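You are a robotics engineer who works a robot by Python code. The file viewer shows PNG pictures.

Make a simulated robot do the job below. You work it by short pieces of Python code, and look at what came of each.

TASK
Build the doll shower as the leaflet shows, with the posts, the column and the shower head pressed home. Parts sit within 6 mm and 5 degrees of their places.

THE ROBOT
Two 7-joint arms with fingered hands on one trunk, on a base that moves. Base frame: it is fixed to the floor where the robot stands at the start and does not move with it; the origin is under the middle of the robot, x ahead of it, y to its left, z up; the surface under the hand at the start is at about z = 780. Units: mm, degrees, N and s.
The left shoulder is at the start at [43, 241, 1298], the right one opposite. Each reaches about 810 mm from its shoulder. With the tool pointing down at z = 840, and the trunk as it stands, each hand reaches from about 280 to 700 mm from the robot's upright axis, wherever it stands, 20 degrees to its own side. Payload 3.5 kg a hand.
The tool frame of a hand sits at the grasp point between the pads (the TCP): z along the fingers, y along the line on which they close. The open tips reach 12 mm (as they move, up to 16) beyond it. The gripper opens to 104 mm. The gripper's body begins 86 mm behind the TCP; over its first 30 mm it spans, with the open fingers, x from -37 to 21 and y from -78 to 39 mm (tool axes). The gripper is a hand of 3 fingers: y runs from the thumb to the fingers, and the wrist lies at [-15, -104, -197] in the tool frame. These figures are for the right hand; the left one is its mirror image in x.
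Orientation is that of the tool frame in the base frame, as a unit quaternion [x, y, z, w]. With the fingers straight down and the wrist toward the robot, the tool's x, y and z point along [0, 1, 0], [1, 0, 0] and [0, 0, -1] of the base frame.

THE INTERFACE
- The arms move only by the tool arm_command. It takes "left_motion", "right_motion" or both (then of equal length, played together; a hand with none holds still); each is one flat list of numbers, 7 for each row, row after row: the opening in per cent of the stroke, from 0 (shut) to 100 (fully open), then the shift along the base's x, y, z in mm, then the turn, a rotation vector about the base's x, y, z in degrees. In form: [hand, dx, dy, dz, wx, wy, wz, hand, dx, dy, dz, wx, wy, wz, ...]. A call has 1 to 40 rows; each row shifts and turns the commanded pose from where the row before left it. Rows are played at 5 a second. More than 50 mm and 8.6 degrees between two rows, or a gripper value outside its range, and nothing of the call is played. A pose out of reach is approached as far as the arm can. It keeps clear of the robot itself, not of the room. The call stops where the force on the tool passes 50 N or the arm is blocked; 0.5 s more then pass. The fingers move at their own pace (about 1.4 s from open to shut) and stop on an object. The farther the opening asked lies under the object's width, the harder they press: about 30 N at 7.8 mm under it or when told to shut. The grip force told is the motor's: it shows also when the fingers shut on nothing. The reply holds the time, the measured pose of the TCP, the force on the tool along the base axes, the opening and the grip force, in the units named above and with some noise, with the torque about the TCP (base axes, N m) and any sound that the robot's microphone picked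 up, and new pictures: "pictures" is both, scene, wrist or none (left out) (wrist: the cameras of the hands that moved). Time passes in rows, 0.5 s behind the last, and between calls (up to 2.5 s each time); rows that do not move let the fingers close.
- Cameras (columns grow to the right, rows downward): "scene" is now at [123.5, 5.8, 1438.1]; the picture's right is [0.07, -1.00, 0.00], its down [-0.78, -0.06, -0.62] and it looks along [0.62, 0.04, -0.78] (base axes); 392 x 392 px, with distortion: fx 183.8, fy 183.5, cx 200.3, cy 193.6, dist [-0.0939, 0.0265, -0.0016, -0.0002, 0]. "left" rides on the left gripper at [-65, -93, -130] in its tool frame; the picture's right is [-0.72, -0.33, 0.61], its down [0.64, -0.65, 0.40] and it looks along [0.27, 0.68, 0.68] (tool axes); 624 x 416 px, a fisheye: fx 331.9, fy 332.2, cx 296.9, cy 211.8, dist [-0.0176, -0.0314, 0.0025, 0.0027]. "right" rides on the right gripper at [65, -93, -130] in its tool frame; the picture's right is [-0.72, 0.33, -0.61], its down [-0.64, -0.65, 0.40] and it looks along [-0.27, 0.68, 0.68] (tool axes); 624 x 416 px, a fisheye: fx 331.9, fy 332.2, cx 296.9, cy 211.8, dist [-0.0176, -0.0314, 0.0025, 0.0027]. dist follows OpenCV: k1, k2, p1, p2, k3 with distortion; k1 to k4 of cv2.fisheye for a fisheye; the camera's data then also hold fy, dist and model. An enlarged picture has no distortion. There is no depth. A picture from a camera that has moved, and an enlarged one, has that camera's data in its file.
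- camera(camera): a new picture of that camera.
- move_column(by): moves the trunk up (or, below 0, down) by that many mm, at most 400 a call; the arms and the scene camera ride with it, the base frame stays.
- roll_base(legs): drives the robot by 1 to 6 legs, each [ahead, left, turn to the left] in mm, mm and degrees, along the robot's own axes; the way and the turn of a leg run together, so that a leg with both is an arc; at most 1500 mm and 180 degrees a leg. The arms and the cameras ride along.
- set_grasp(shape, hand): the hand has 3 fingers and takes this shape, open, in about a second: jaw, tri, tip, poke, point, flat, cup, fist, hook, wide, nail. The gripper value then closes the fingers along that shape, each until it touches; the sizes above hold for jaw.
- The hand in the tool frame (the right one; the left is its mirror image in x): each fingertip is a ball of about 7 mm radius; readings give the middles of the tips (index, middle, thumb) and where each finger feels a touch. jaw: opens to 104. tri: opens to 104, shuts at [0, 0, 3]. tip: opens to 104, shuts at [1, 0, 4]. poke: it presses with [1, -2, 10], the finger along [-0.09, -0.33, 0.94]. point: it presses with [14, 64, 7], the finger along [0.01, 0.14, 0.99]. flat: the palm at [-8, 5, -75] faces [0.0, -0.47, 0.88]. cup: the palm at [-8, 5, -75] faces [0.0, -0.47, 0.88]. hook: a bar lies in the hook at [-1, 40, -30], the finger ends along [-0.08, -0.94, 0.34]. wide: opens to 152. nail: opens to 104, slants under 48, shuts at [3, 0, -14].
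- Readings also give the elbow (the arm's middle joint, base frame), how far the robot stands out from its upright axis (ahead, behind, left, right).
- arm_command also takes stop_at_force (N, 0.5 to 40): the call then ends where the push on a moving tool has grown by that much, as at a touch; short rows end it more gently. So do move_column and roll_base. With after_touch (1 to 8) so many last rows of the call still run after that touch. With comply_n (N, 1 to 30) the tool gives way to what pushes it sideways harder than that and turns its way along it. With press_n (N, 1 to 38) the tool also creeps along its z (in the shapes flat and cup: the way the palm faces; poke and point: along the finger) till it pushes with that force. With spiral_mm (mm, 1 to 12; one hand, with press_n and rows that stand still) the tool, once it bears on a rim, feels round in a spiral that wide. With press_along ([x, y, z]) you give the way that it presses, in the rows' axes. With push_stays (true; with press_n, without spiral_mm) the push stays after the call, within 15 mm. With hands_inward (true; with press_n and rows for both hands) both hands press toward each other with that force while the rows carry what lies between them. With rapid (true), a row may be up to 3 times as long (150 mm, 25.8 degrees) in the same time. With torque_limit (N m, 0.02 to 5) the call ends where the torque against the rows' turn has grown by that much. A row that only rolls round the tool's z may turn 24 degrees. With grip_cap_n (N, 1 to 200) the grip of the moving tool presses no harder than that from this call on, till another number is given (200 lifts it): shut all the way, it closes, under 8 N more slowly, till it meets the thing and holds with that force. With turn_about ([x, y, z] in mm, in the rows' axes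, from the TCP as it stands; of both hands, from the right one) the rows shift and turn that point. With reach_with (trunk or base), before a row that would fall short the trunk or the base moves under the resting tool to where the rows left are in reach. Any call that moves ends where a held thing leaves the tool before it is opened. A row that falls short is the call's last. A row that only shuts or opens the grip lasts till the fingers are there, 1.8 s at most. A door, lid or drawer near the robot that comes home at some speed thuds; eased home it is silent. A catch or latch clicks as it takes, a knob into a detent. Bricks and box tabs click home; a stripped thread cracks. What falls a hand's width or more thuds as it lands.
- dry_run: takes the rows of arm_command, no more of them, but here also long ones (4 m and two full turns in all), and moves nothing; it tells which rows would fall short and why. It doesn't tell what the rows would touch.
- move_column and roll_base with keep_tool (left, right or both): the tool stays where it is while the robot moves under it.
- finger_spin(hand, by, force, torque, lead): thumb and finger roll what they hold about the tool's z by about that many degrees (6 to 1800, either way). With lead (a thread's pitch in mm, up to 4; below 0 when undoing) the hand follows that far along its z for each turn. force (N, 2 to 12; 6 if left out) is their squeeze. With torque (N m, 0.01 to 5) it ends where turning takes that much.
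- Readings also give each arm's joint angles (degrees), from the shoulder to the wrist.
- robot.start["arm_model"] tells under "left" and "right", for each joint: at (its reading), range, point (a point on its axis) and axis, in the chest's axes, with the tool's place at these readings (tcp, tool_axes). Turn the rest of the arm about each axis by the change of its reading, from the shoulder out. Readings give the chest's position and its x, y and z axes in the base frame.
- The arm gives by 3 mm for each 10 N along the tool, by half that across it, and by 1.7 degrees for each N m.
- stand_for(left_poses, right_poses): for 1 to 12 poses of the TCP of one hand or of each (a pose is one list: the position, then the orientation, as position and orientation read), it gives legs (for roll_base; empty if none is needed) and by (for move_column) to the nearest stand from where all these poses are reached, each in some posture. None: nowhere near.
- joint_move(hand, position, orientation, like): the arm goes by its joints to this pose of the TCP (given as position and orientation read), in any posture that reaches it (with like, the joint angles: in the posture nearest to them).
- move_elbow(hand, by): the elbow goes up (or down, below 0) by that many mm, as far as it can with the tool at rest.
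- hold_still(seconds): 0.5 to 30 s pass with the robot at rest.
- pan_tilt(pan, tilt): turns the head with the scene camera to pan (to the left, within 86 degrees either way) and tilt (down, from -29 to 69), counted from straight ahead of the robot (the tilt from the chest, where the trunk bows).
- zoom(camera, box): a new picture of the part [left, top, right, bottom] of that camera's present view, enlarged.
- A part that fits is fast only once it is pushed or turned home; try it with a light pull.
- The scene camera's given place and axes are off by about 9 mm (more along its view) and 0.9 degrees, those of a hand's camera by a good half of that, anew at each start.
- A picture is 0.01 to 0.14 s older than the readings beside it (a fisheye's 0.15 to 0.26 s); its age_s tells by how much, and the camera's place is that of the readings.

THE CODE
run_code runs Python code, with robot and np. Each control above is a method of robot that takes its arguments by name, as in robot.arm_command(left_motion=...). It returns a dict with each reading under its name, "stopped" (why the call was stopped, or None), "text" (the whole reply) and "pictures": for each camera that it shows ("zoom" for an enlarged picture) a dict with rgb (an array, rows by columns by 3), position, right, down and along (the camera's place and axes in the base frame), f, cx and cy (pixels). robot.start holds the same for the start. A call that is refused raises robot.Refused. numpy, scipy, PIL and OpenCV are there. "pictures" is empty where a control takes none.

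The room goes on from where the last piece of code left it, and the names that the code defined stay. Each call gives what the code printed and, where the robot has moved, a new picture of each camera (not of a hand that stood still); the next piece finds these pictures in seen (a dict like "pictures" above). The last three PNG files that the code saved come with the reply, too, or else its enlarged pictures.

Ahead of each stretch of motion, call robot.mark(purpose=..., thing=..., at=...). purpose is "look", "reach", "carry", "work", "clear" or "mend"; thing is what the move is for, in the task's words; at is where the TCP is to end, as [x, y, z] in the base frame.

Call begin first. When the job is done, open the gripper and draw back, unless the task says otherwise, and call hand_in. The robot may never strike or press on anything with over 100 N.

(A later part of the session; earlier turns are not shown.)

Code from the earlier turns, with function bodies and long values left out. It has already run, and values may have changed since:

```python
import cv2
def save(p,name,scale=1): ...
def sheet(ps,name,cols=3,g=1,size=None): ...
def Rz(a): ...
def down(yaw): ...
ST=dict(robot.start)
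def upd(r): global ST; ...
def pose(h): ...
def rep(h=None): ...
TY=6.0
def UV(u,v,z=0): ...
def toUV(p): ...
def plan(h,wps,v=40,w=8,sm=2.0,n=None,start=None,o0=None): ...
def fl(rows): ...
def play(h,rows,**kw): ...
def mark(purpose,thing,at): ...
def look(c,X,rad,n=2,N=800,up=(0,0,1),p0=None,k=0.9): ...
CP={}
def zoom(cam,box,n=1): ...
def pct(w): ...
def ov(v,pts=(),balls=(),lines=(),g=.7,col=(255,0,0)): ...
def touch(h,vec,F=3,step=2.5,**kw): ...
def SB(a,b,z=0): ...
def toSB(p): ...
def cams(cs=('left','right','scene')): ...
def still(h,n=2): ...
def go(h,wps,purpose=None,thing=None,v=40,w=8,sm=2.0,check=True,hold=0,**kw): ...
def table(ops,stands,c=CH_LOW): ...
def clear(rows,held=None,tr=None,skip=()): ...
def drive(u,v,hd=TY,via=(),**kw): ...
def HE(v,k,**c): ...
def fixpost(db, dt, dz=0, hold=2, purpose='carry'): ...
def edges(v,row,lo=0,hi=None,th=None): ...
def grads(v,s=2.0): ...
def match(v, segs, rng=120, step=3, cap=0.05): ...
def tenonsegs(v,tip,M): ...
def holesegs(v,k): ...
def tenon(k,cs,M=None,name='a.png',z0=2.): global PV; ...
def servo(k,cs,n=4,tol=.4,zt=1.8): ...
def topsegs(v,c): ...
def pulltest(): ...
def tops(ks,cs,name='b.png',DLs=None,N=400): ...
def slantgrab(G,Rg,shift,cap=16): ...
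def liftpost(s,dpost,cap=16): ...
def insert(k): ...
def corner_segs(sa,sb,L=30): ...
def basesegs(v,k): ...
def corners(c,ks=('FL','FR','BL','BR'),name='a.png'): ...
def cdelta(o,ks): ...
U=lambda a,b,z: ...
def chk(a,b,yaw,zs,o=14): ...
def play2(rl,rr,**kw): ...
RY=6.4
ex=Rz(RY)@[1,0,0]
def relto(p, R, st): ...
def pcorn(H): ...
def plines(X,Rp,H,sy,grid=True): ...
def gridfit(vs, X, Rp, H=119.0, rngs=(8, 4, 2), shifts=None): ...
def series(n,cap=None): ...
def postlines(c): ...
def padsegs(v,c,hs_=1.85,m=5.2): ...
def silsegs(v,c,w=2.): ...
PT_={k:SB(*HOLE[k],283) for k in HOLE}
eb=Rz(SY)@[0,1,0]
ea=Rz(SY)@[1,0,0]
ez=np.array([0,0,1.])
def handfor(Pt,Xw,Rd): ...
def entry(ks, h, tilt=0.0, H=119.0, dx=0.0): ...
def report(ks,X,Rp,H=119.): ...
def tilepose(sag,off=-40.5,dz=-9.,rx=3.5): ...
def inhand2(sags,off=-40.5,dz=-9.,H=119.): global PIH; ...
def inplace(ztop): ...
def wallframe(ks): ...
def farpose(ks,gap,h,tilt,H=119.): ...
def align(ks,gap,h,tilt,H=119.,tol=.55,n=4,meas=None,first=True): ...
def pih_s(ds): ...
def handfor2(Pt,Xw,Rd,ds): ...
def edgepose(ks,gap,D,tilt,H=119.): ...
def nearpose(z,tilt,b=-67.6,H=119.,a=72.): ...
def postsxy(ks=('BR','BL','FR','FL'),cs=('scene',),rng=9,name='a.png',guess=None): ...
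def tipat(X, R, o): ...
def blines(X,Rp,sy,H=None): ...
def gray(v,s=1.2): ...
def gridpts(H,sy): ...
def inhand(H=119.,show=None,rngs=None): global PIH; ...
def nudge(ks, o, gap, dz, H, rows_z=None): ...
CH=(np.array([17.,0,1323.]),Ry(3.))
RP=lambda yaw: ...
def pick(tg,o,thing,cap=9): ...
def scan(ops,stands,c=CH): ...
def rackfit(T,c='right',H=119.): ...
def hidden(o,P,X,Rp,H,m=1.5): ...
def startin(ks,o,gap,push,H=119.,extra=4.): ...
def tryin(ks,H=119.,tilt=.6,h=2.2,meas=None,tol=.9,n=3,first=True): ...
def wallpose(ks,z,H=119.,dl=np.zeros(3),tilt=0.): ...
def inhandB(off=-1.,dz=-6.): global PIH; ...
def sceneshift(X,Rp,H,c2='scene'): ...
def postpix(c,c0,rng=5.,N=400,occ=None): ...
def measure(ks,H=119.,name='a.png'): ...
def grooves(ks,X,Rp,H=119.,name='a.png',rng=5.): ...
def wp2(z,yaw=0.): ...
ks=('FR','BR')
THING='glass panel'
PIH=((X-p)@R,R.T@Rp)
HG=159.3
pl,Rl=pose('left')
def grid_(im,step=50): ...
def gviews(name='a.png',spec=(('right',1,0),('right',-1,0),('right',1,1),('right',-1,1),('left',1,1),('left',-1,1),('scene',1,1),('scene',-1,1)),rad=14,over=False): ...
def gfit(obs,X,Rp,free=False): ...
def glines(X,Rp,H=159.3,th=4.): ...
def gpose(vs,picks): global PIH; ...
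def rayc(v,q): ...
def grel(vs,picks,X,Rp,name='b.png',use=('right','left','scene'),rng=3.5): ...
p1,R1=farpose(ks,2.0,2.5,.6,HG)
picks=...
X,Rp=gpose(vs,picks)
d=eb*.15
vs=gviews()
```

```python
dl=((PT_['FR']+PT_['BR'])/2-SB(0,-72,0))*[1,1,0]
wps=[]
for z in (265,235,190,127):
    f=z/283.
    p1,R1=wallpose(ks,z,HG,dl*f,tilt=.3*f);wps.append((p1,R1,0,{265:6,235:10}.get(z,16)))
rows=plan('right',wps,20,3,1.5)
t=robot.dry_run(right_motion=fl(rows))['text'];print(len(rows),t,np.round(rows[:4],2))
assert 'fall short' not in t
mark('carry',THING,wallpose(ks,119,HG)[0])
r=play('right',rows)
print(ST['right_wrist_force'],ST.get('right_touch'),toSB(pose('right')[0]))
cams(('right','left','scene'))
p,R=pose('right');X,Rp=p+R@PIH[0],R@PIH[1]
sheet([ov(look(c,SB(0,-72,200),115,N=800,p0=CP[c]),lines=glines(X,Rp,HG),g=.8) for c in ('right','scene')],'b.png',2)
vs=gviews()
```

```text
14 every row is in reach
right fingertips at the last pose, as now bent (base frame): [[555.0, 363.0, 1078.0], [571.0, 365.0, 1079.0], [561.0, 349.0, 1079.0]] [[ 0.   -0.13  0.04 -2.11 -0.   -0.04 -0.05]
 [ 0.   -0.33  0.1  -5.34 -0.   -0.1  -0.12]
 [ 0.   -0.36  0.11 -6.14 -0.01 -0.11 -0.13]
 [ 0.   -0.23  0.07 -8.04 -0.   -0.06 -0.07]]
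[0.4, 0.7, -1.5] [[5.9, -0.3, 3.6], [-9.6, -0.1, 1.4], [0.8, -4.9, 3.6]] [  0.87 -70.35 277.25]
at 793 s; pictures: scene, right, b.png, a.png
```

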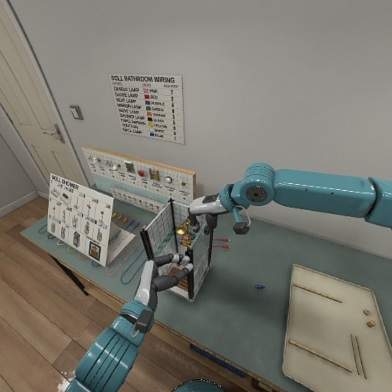

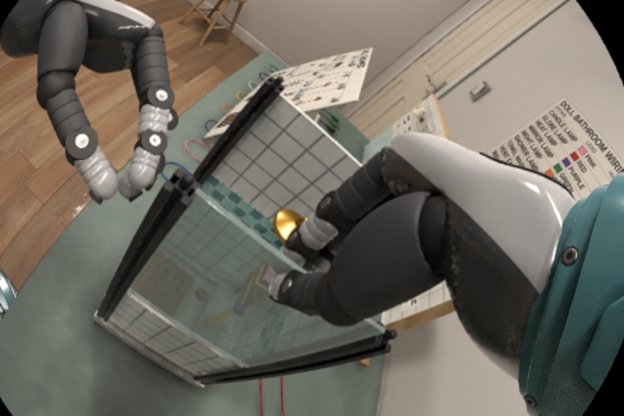

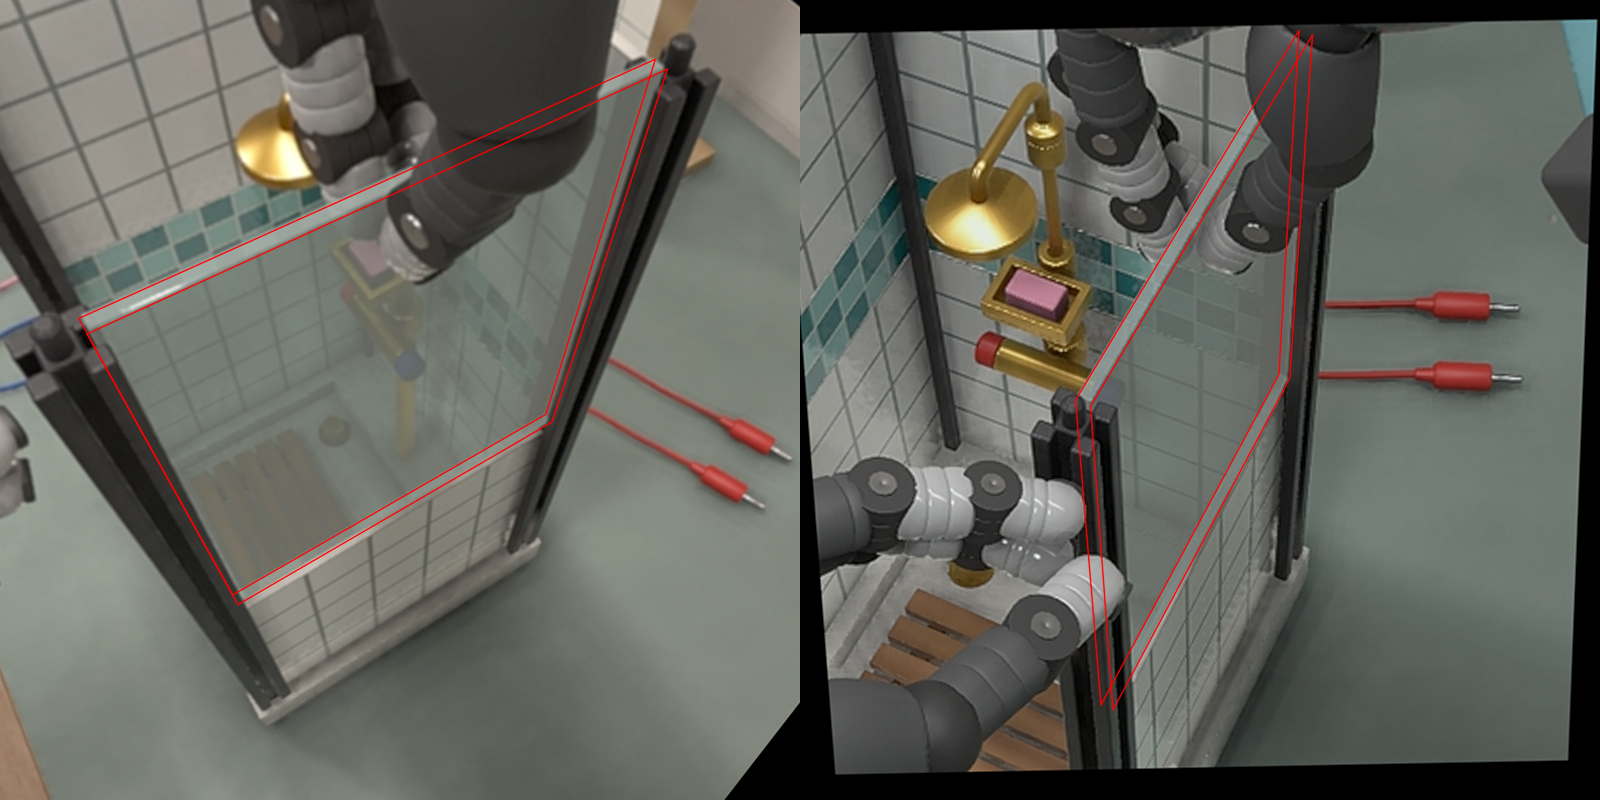

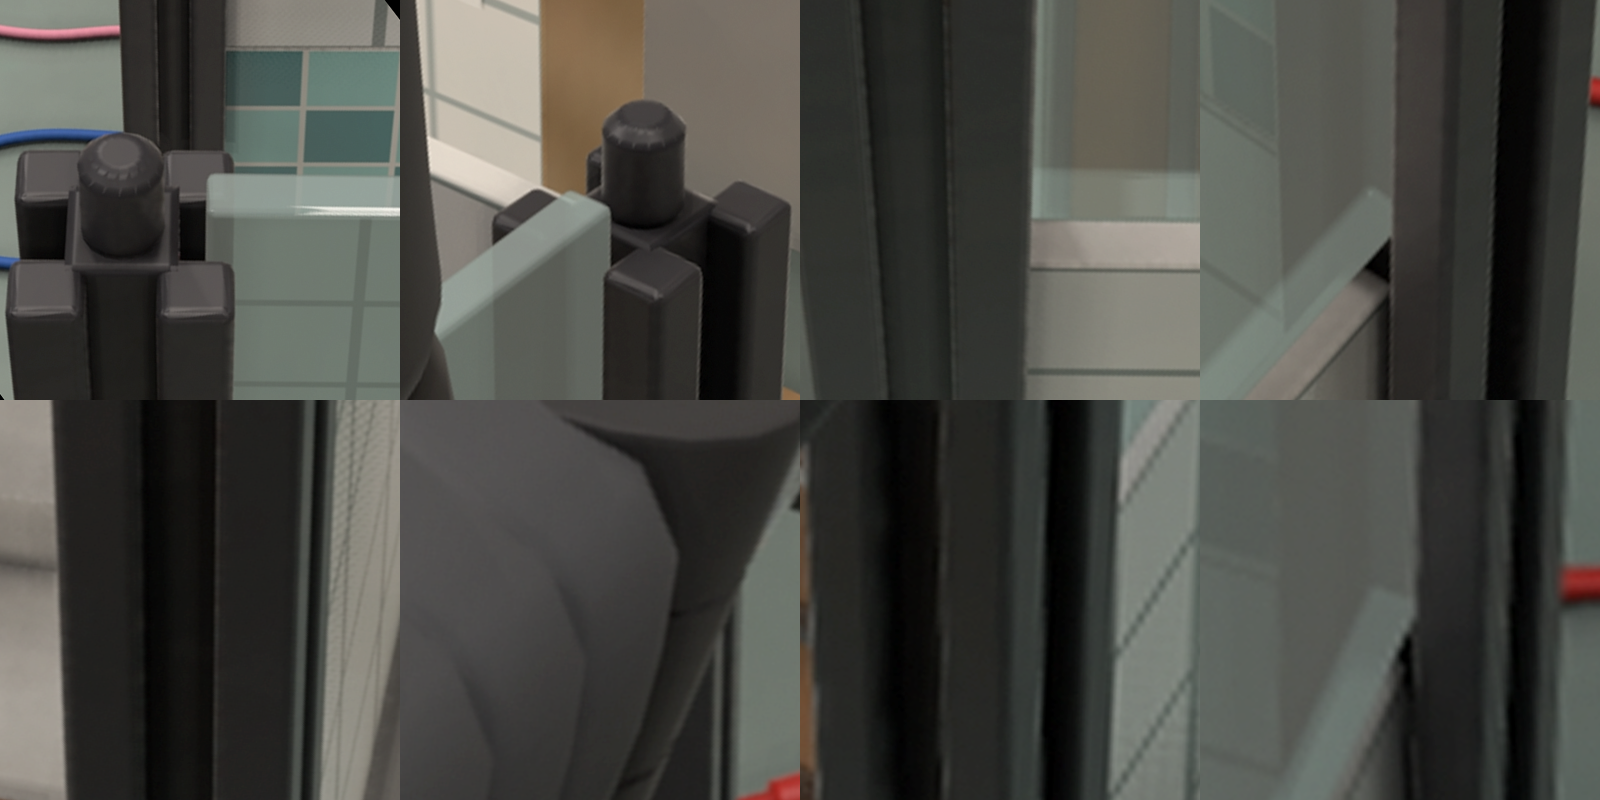

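```python
r=touch('right',[0,0,-7.5],2)
rep('right');print(toSB(pose('right')[0]))
cams(('right','left','scene'))
vs=gviews('b.png')
o=postsxy(('FR','BR','FL','BL'),('scene','right'),5,'a.png',guess=PT_)
```

```text
STOPPED: stopped in row 3 (right hand): the force on the tool changed by as much as was asked; the commanded pose now lies on the row's line, as far along as the tool got
right [ 561.1  359.8 1076.2] z [-0.02  0.07 -1.  ] y [-0.08  0.99  0.07] w 2.0 gf 9.2 F [0.0, 0.2, 0.3] M [0.01, -0.02, -0.01] q [87.8, 29.3, -93.8, 98.2, 79.6, -43.3, 8.8] el [610.3, -32.8, 1292.9]
base [153.8, 111.9, 31.0] chest [170.5, 123.6, 1322.9] stopped stopped in row 3 (right hand): the force on the tool changed by as much as was asked; the commanded pose now lies on the row's line, as far along as the tool got
right_fingertips: [[6.4, 3.9, 3.5], [-9.9, 4.5, 2.7], [1.3, -10.1, 1.9]]
right_touch: [[6.1, -1.3, 4.5], [-9.7, -0.5, 2.1], [0.4, -4.4, 3.0]]
right joints allow a turn about the tool's z of: [190.0, -100.0]
stopped in row 3 (right hand): the force on the tool changed by as much as was asked; the commanded pose now lies on the row's line, as far along as the tool got
[  0.43 -69.7  272.75]
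FR scene [ 0.53 -0.12] 0.67
FR right [-0.34  0.1 ] 0.62
BR scene [-1.79 -3.86] 0.11
BR right [ 0.3  -0.81] 0.41
FL scene [-0.37 -1.03] 0.7
FL right [-1.19 -3.29] 0.51
BL scene [1.48 1.18] 0.62
BL right [ -2.88 -10.62] 0.18
at 795 s; pictures: scene, right, b.png, a.png
```

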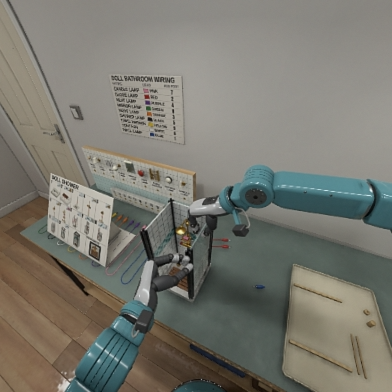

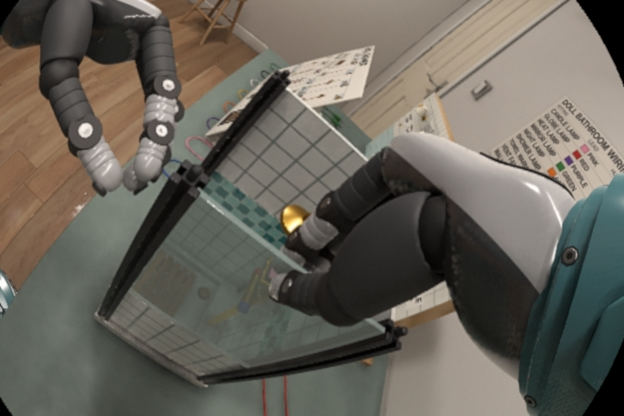

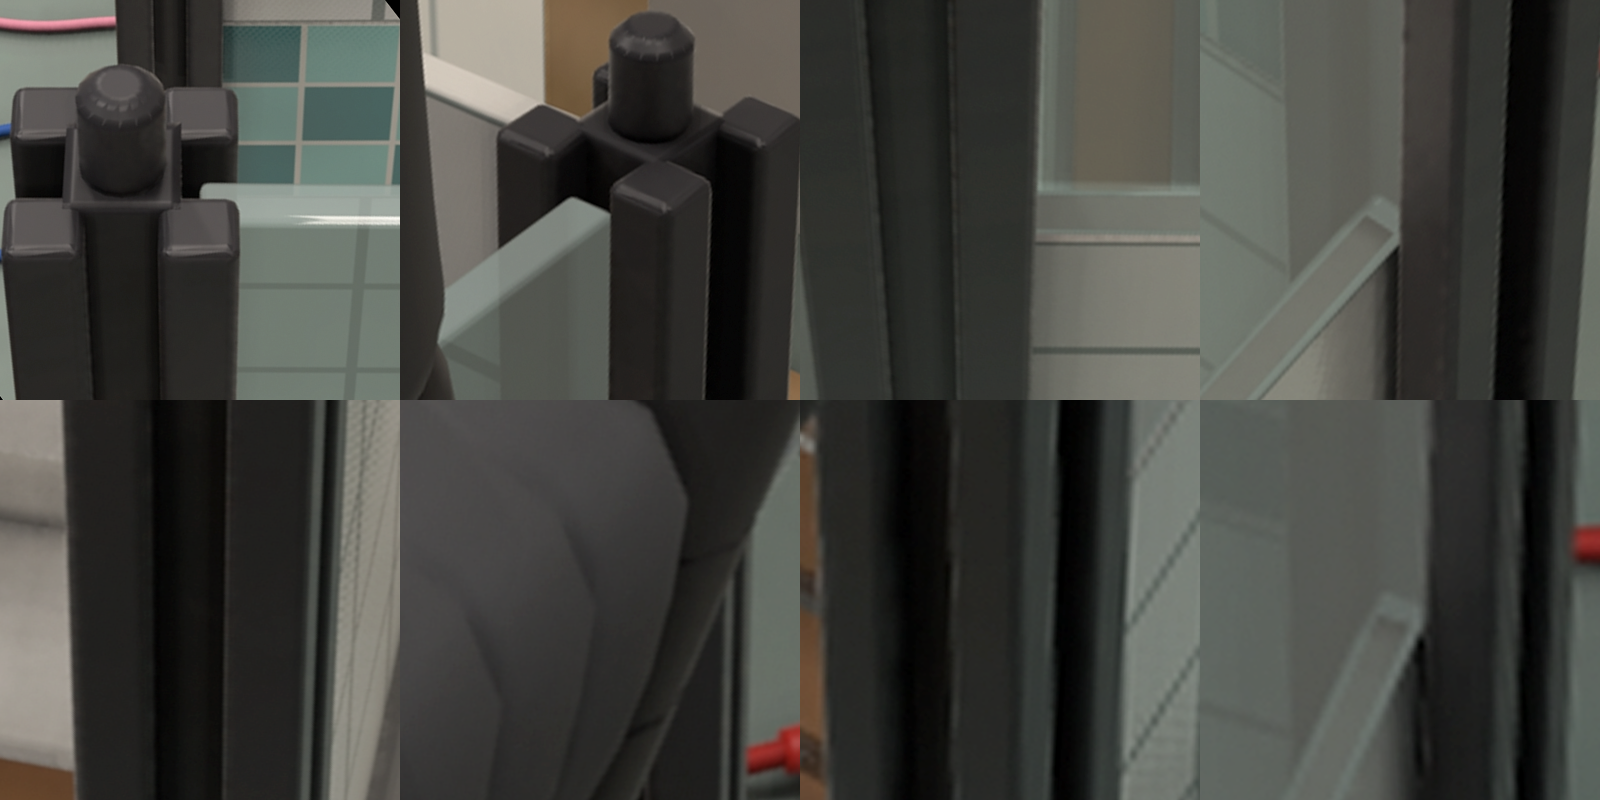

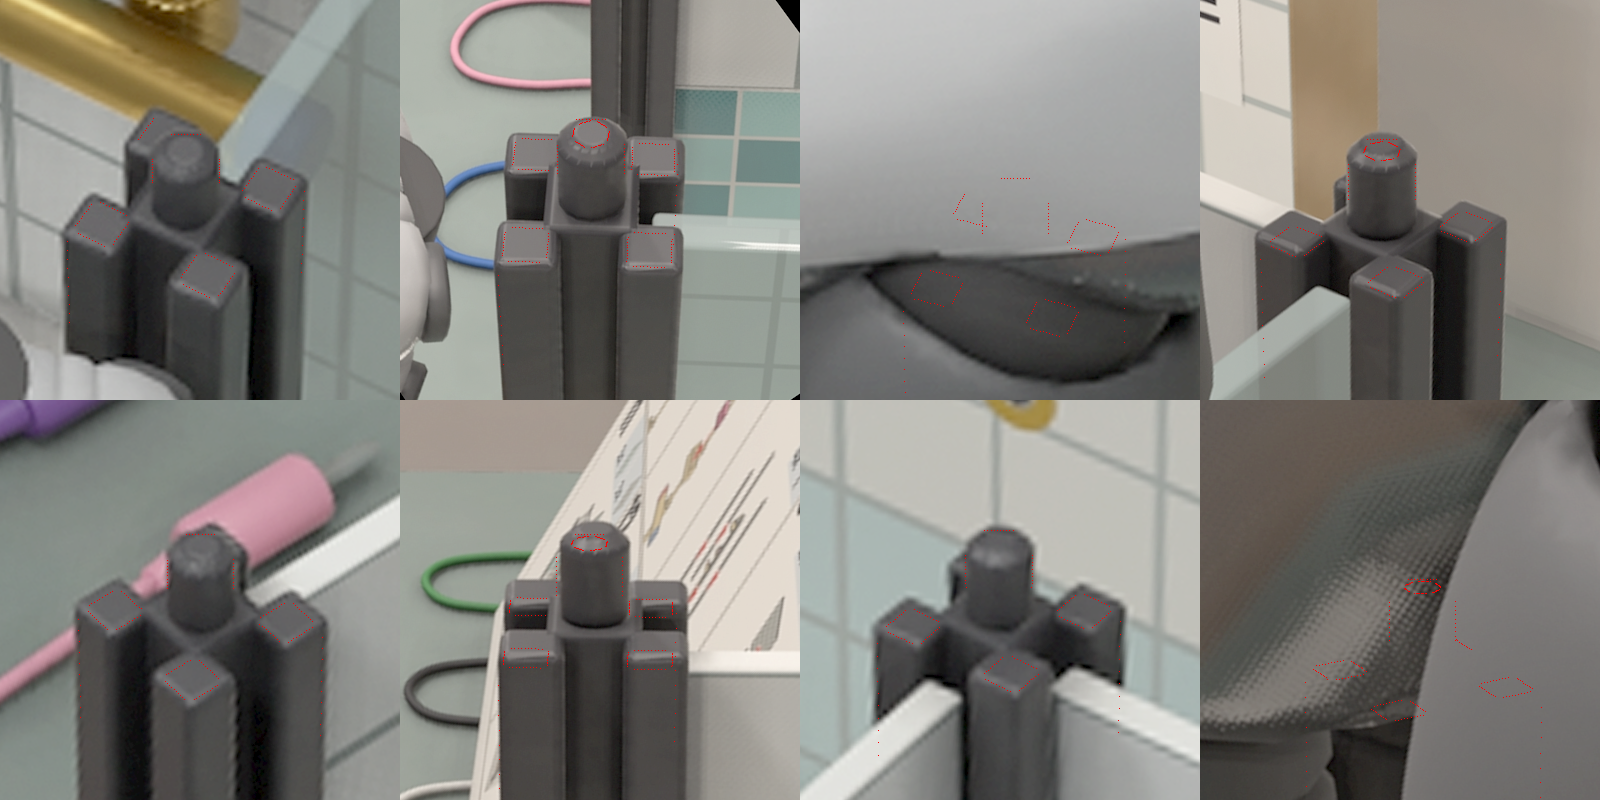

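```python
FC=UV(664,-707.5);FC[2]=795
gb=FC-ex*72
ops={'g':(gb,down(RY)),'h':(gb+ez*70,down(RY)),'u':(gb+ez*200,down(RY))}
table(ops,[(162,-50,0),(162,-100,0),(162,-150,0),(162,-200,0),(162,-250,0),(150,-200,-10)],CH)
print(ST['stands out'])
z=zoom('scene',[45,215,120,275],2)
z2=zoom('right',[190,40,390,160],2)
save(z['rgb'],'a.png');print(z['rgb'].shape)
```

```text
(162, -50, 0)   (162, -100, 0)  (162, -150, 0)  (162, -200, 0)  (162, -250, 0)  (150, -200, -10)
g                  none            none      563/39/ -44/ -47 540/54/ -11/  -4 521/63/ -17/  30 577/26/ -40/ -48 
h                  none      553/46/ -54/ -44 525/61/ -22/ -14 500/71/ -24/  12 480/63/ -27/  34 540/54/ -24/  -3 
u            539/54/ -43/ -33 505/69/ -40/ -16 474/62/ -36/   2 447/53/ -36/  19 424/46/ -39/  34 491/67/ -44/   8 
[514.0, 240.0, 359.0, 425.0]
(392, 392, 3)
at 795 s; pictures: a.png
```

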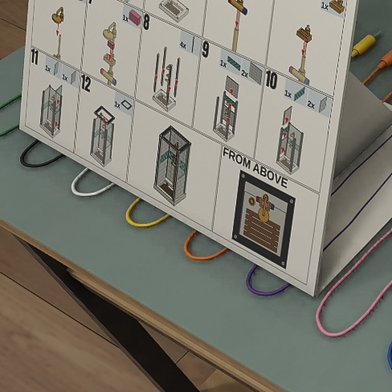

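```python
zs=[zoom('scene',b,3) for b in ([48,224,72,248],[66,232,90,256],[84,242,108,266])]
sheet([cv2.resize(z['rgb'],(700,700),interpolation=cv2.INTER_CUBIC) for z in zs],'a.png',3)
z2=zoom('right',[280,40,390,120],3);save(cv2.resize(z2['rgb'],None,fx=2,fy=2,interpolation=cv2.INTER_CUBIC),'b.png')
import os;print(sorted(os.listdir('.'))[:60])
```

```text
['.link', '.mark', '.new', '.shown', 'a.png', 'b.png', 'c.png', 'leaf.png', 'leaf2.png', 'now.json', 'pics', 'printed.txt', 'v0.png', 'v1.png', 'v2.png', 'z0.png', 'z1.png', 'z2.png']
at 795 s; pictures: b.png
```

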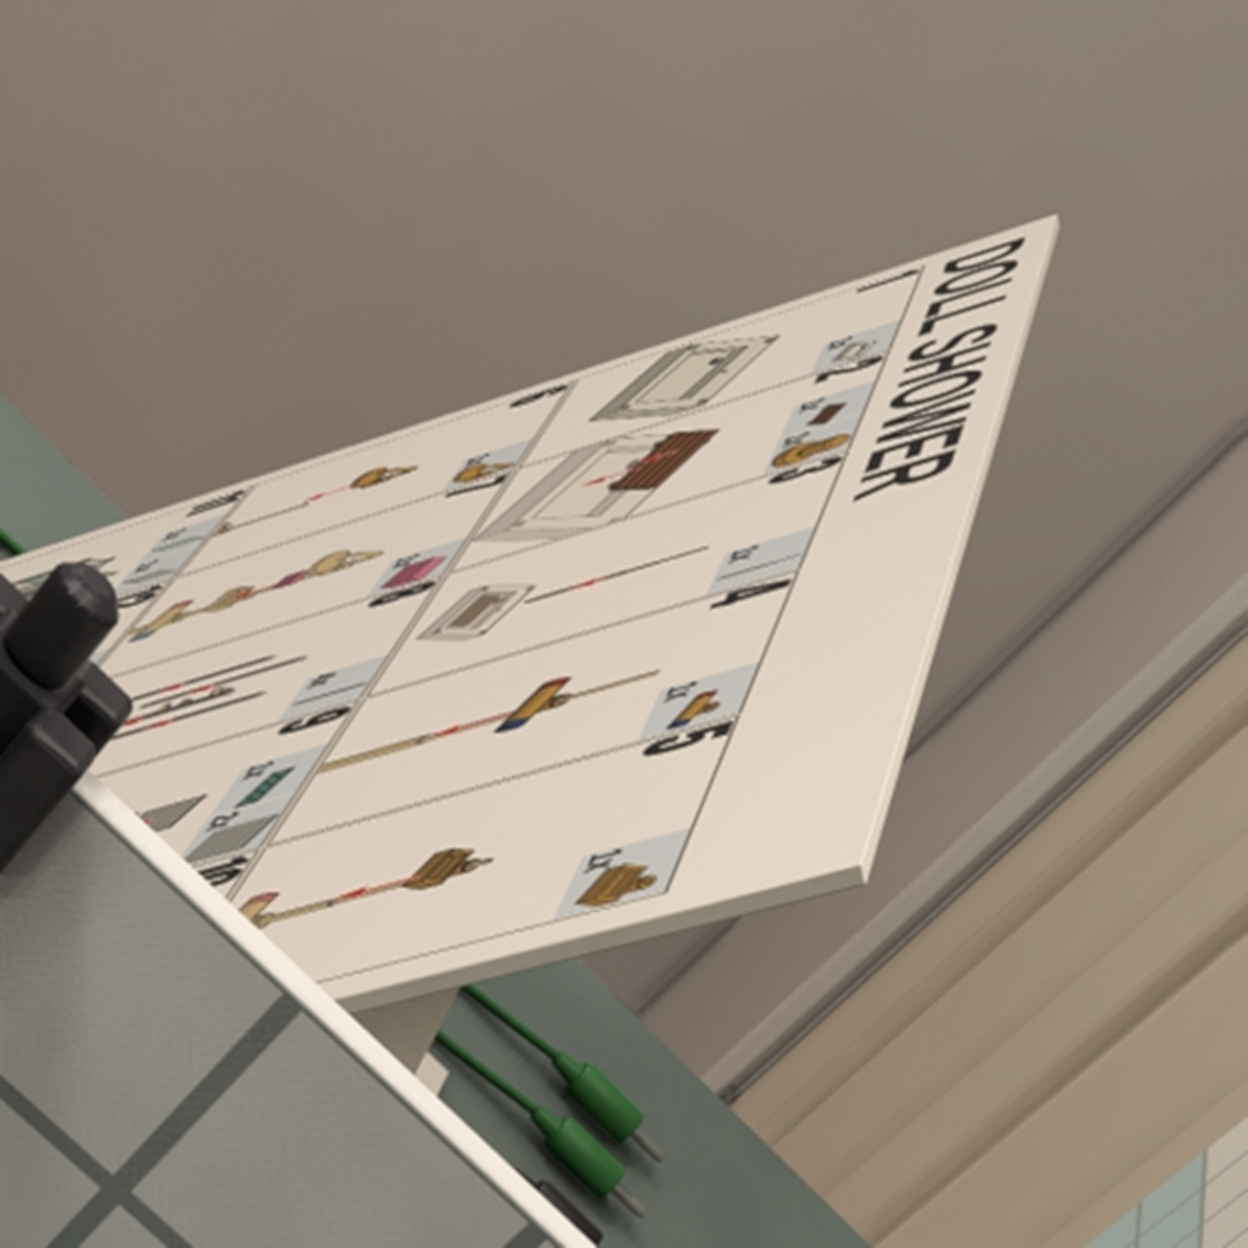

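```python
from PIL import Image
im=np.array(Image.open('leaf.png').convert('RGB'));print(im.shape);save(im,'c1.png')
im=np.array(Image.open('leaf2.png').convert('RGB'));print(im.shape);save(im,'c2.png')
```

```text
(1300, 1800, 3)
(585, 1820, 3)
at 795 s; pictures: c1.png, c2.png
```

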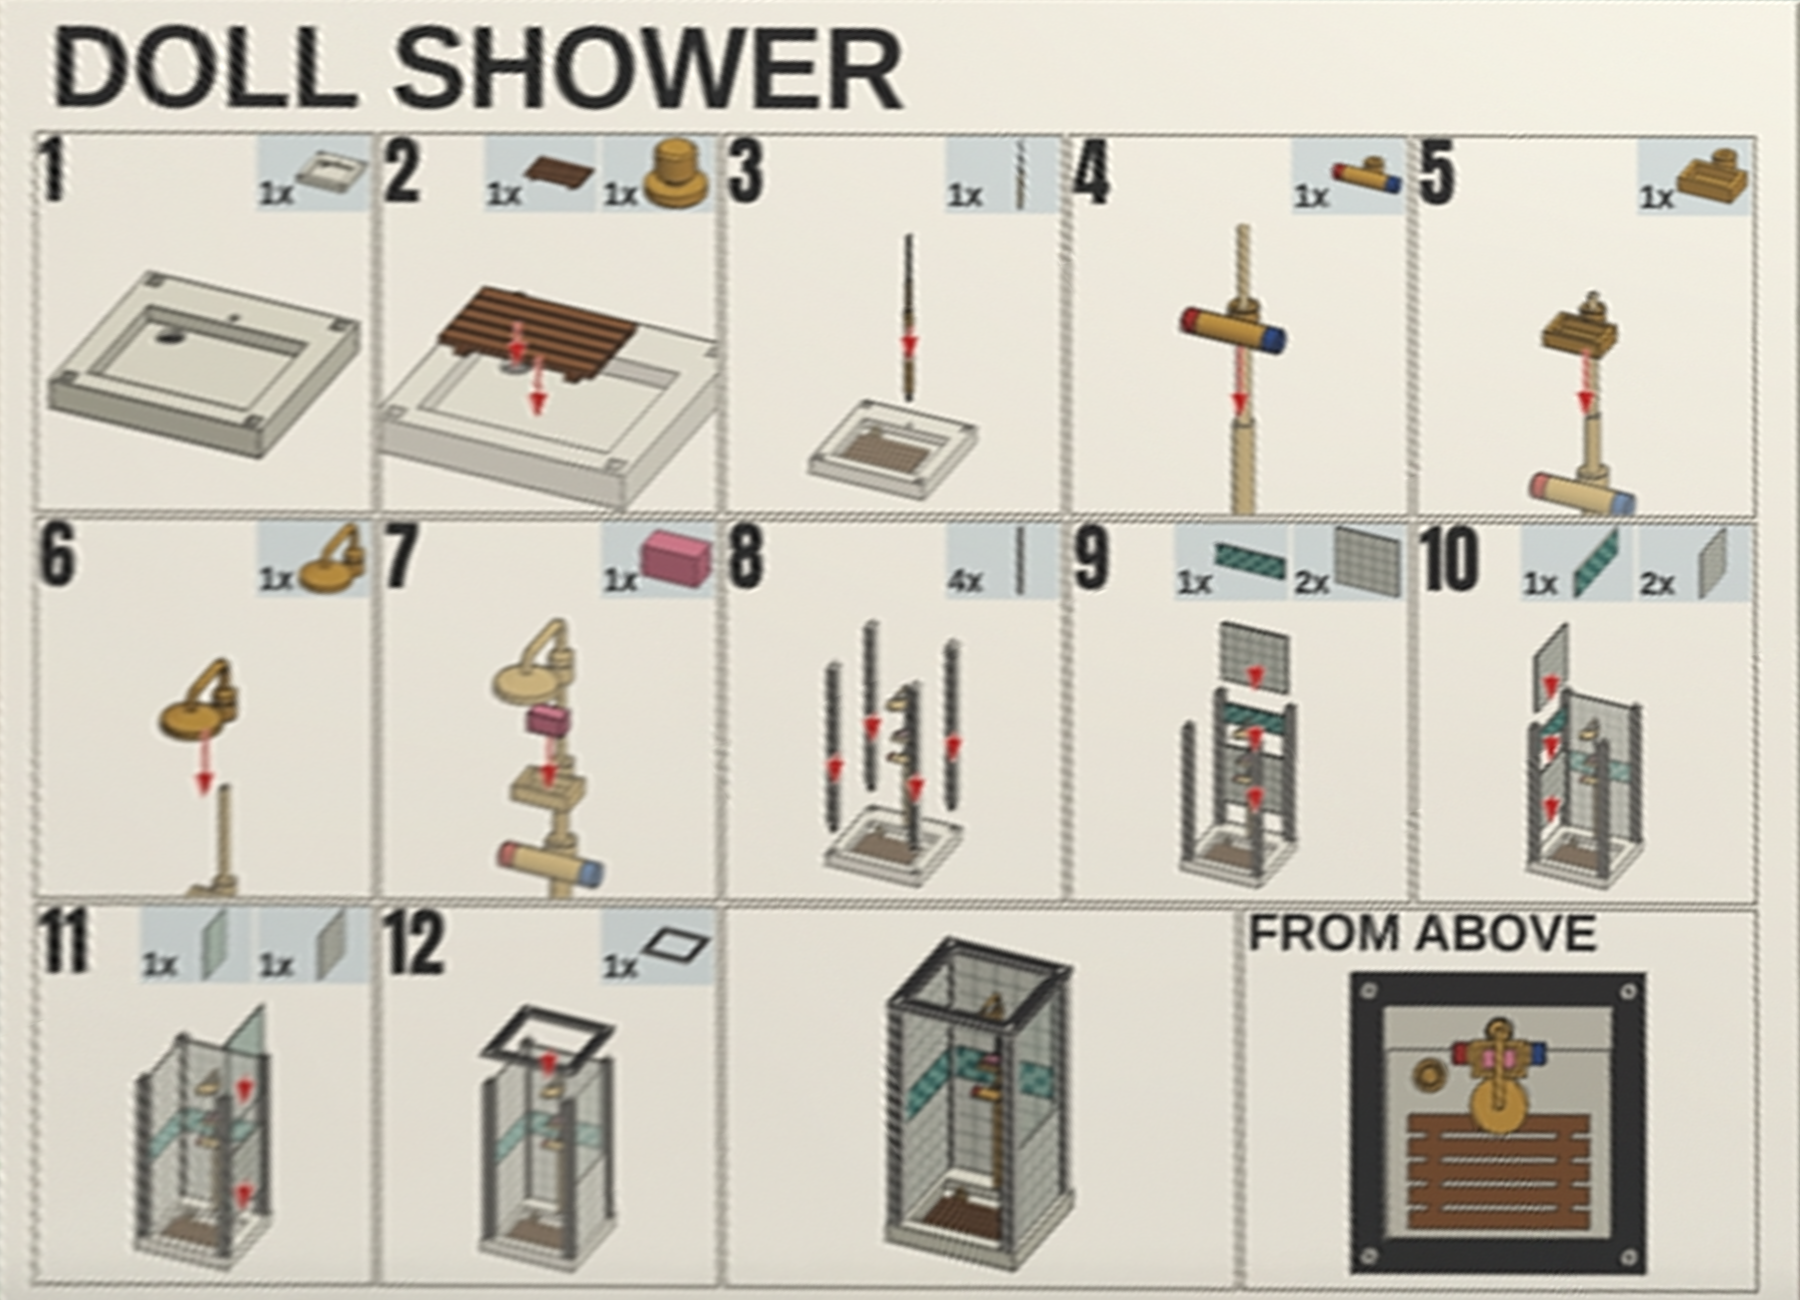

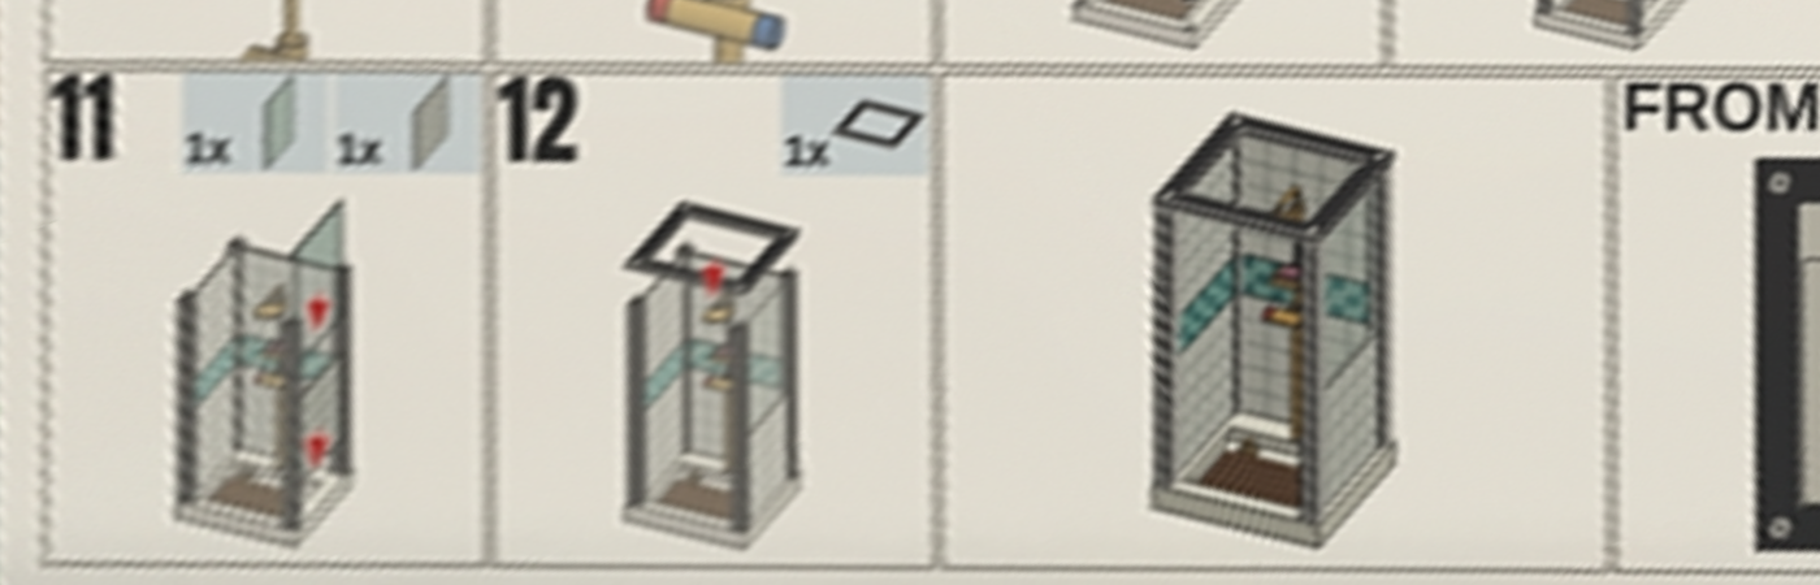

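```python
S9=(162,-205,0)
p,R=pose('right')
p1,R1=relto(gb+ez*75,down(RY),S9)
wps=[(p+ez*30,R,16,14),(p+ez*45-eb*45,R,16,25),(p+ez*30-eb*130,R,20,38),(p1,R1,45,42)]
rows=np.vstack([[16,0,0,0,0,0,0],plan('right',wps,40,7,1.6,o0=16)])
print(clear(rows[1:],skip=('rack',)),toUV(p1))
t=robot.dry_run(right_motion=fl(rows))['text'];print(len(rows),t)
assert 'fall short' not in t
mark('clear',THING,p1)
r=play('right',rows)
cams(('left','scene'))
o=postsxy(('FR','BR','FL','BL'),('scene',),5,'a.png',guess=PT_)
sheet([look('scene',SB(0,0,150),200,N=1100,p0=CP['scene'])],'b.png',1,.8)
```

```text
{'column': (39.0, 0), 'posts': (45.3, 0), 'z>810': (48.0, 18)} [ 766.95 -178.94  870.  ]
20 every row is in reach
right fingertips at the last pose, as now bent (base frame): [[782.0, -92.0, 866.0], [791.0, -105.0, 867.0], [772.0, -103.0, 868.0]]
FR scene [ 0.4 -0.2] 0.64
BR scene [ 1.72 -0.73] 0.5
FL scene [-0.47 -1.02] 0.69
BL scene [1.4  1.18] 0.62
at 800 s; pictures: scene, right, a.png, b.png
```

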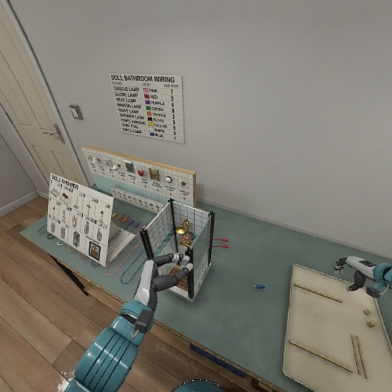

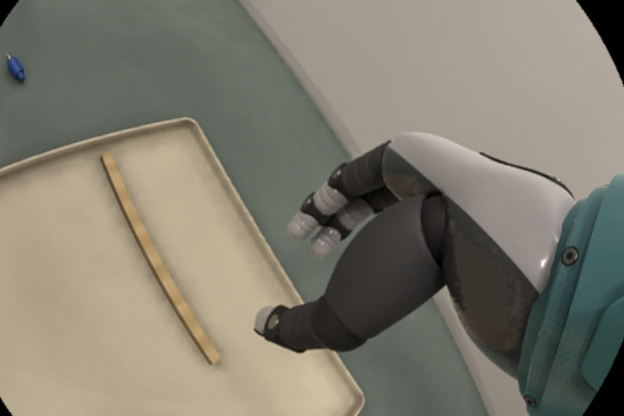

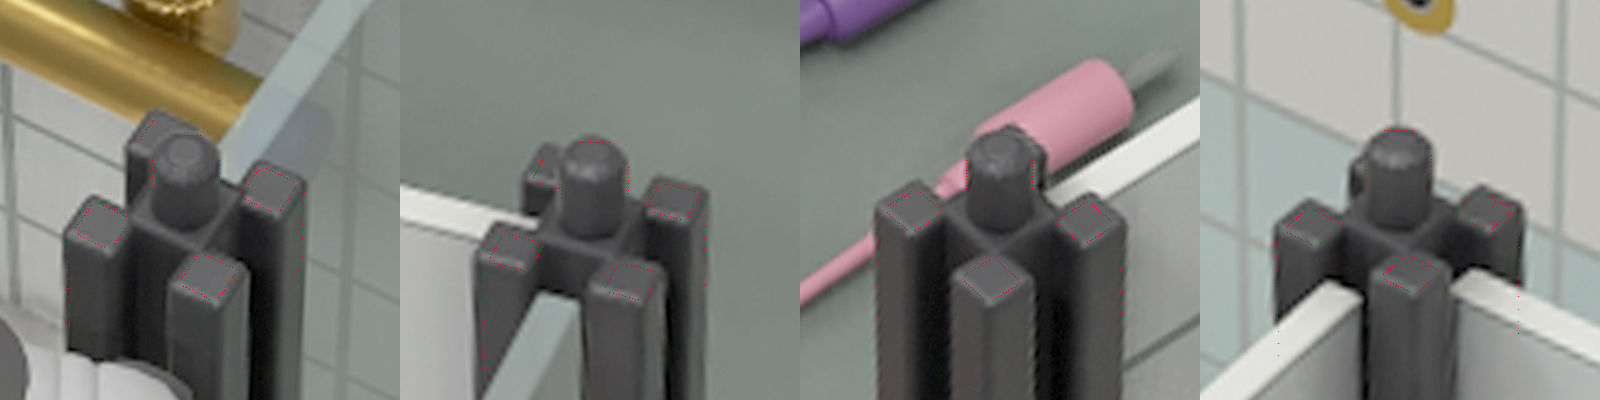

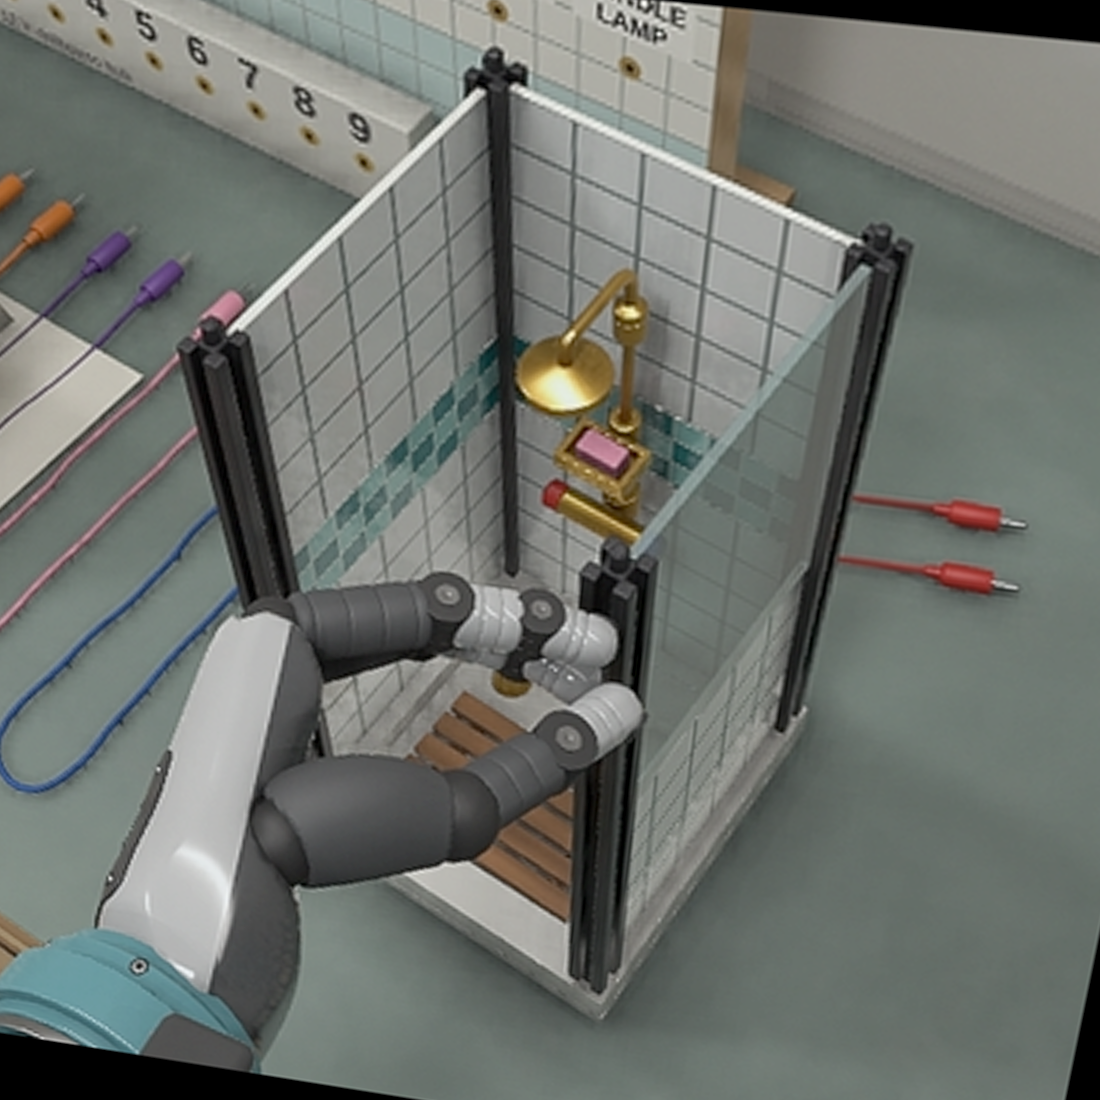

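```python
for k in ('FR','BR','FL','BL'): PT_[k]=o[k,'scene']
p,R=pose('left')
go('left',[(p-ea*25,R,4,18),(pl,Rl,30,38)],'clear','front right post',v=38,w=6,sm=1.6)
rep('left')
THING='top frame'
mark('reach',THING,gb+ez*75)
drive(162,-205,TY)
upd(robot.pan_tilt(pan=-45,tilt=48))
rep('right');print(np.round((pose('right')[0]-gb)@Rz(RY),1))
cams(('right','scene'))
v1=look('right',FC,135,N=1000,p0=CP['right'])
v2=look('scene',FC,135,N=1000,p0=CP['scene'])
sheet([v1,v2],'a.png',2,.7)
```

```text
left [ 222.5  523.3 1060.6] z [ 0.78 -0.58 -0.26] y [ 0.6  0.8 -0. ] w 28.6 gf 0.2 F [-0.2, -0.3, -0.7] M [-0.03, 0.01, 0.01] q [-66.2, 43.5, 31.2, 125.6, -18.2, 25.5, 140.9] el [-207.4, 429.9, 1226.7]
base [153.8, 111.9, 31.0] chest [169.5, 123.5, 1322.9] stopped None
left_fingertips: [[-6.3, 21.9, 4.5], [11.3, 22.1, 4.2], [0.0, -22.9, 2.7]]
left joints allow a turn about the tool's z of: [360.0, 0.0]
drive -> [ 160.86 -201.12] 6.3 None
right [ 665.2 -641.2  869.7] z [-0.  0. -1.] y [ 0.99  0.12 -0.  ] w 46.7 gf 0.0 F [-0.2, 0.2, 0.2] M [-0.01, -0.02, -0.01] q [61.8, 75.3, -103.5, 82.1, 57.9, -10.4, 35.7] el [367.5, -692.5, 1262.2]
base [180.9, -183.6, 6.3] chest [202.5, -183.3, 1323.7] stopped None
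right_fingertips: [[6.9, 30.8, 4.3], [-10.6, 30.3, 3.7], [-0.3, -31.8, 2.8]]
[ 2.5  0.8 74.7]
at 807 s; pictures: scene, right, left, a.png
```

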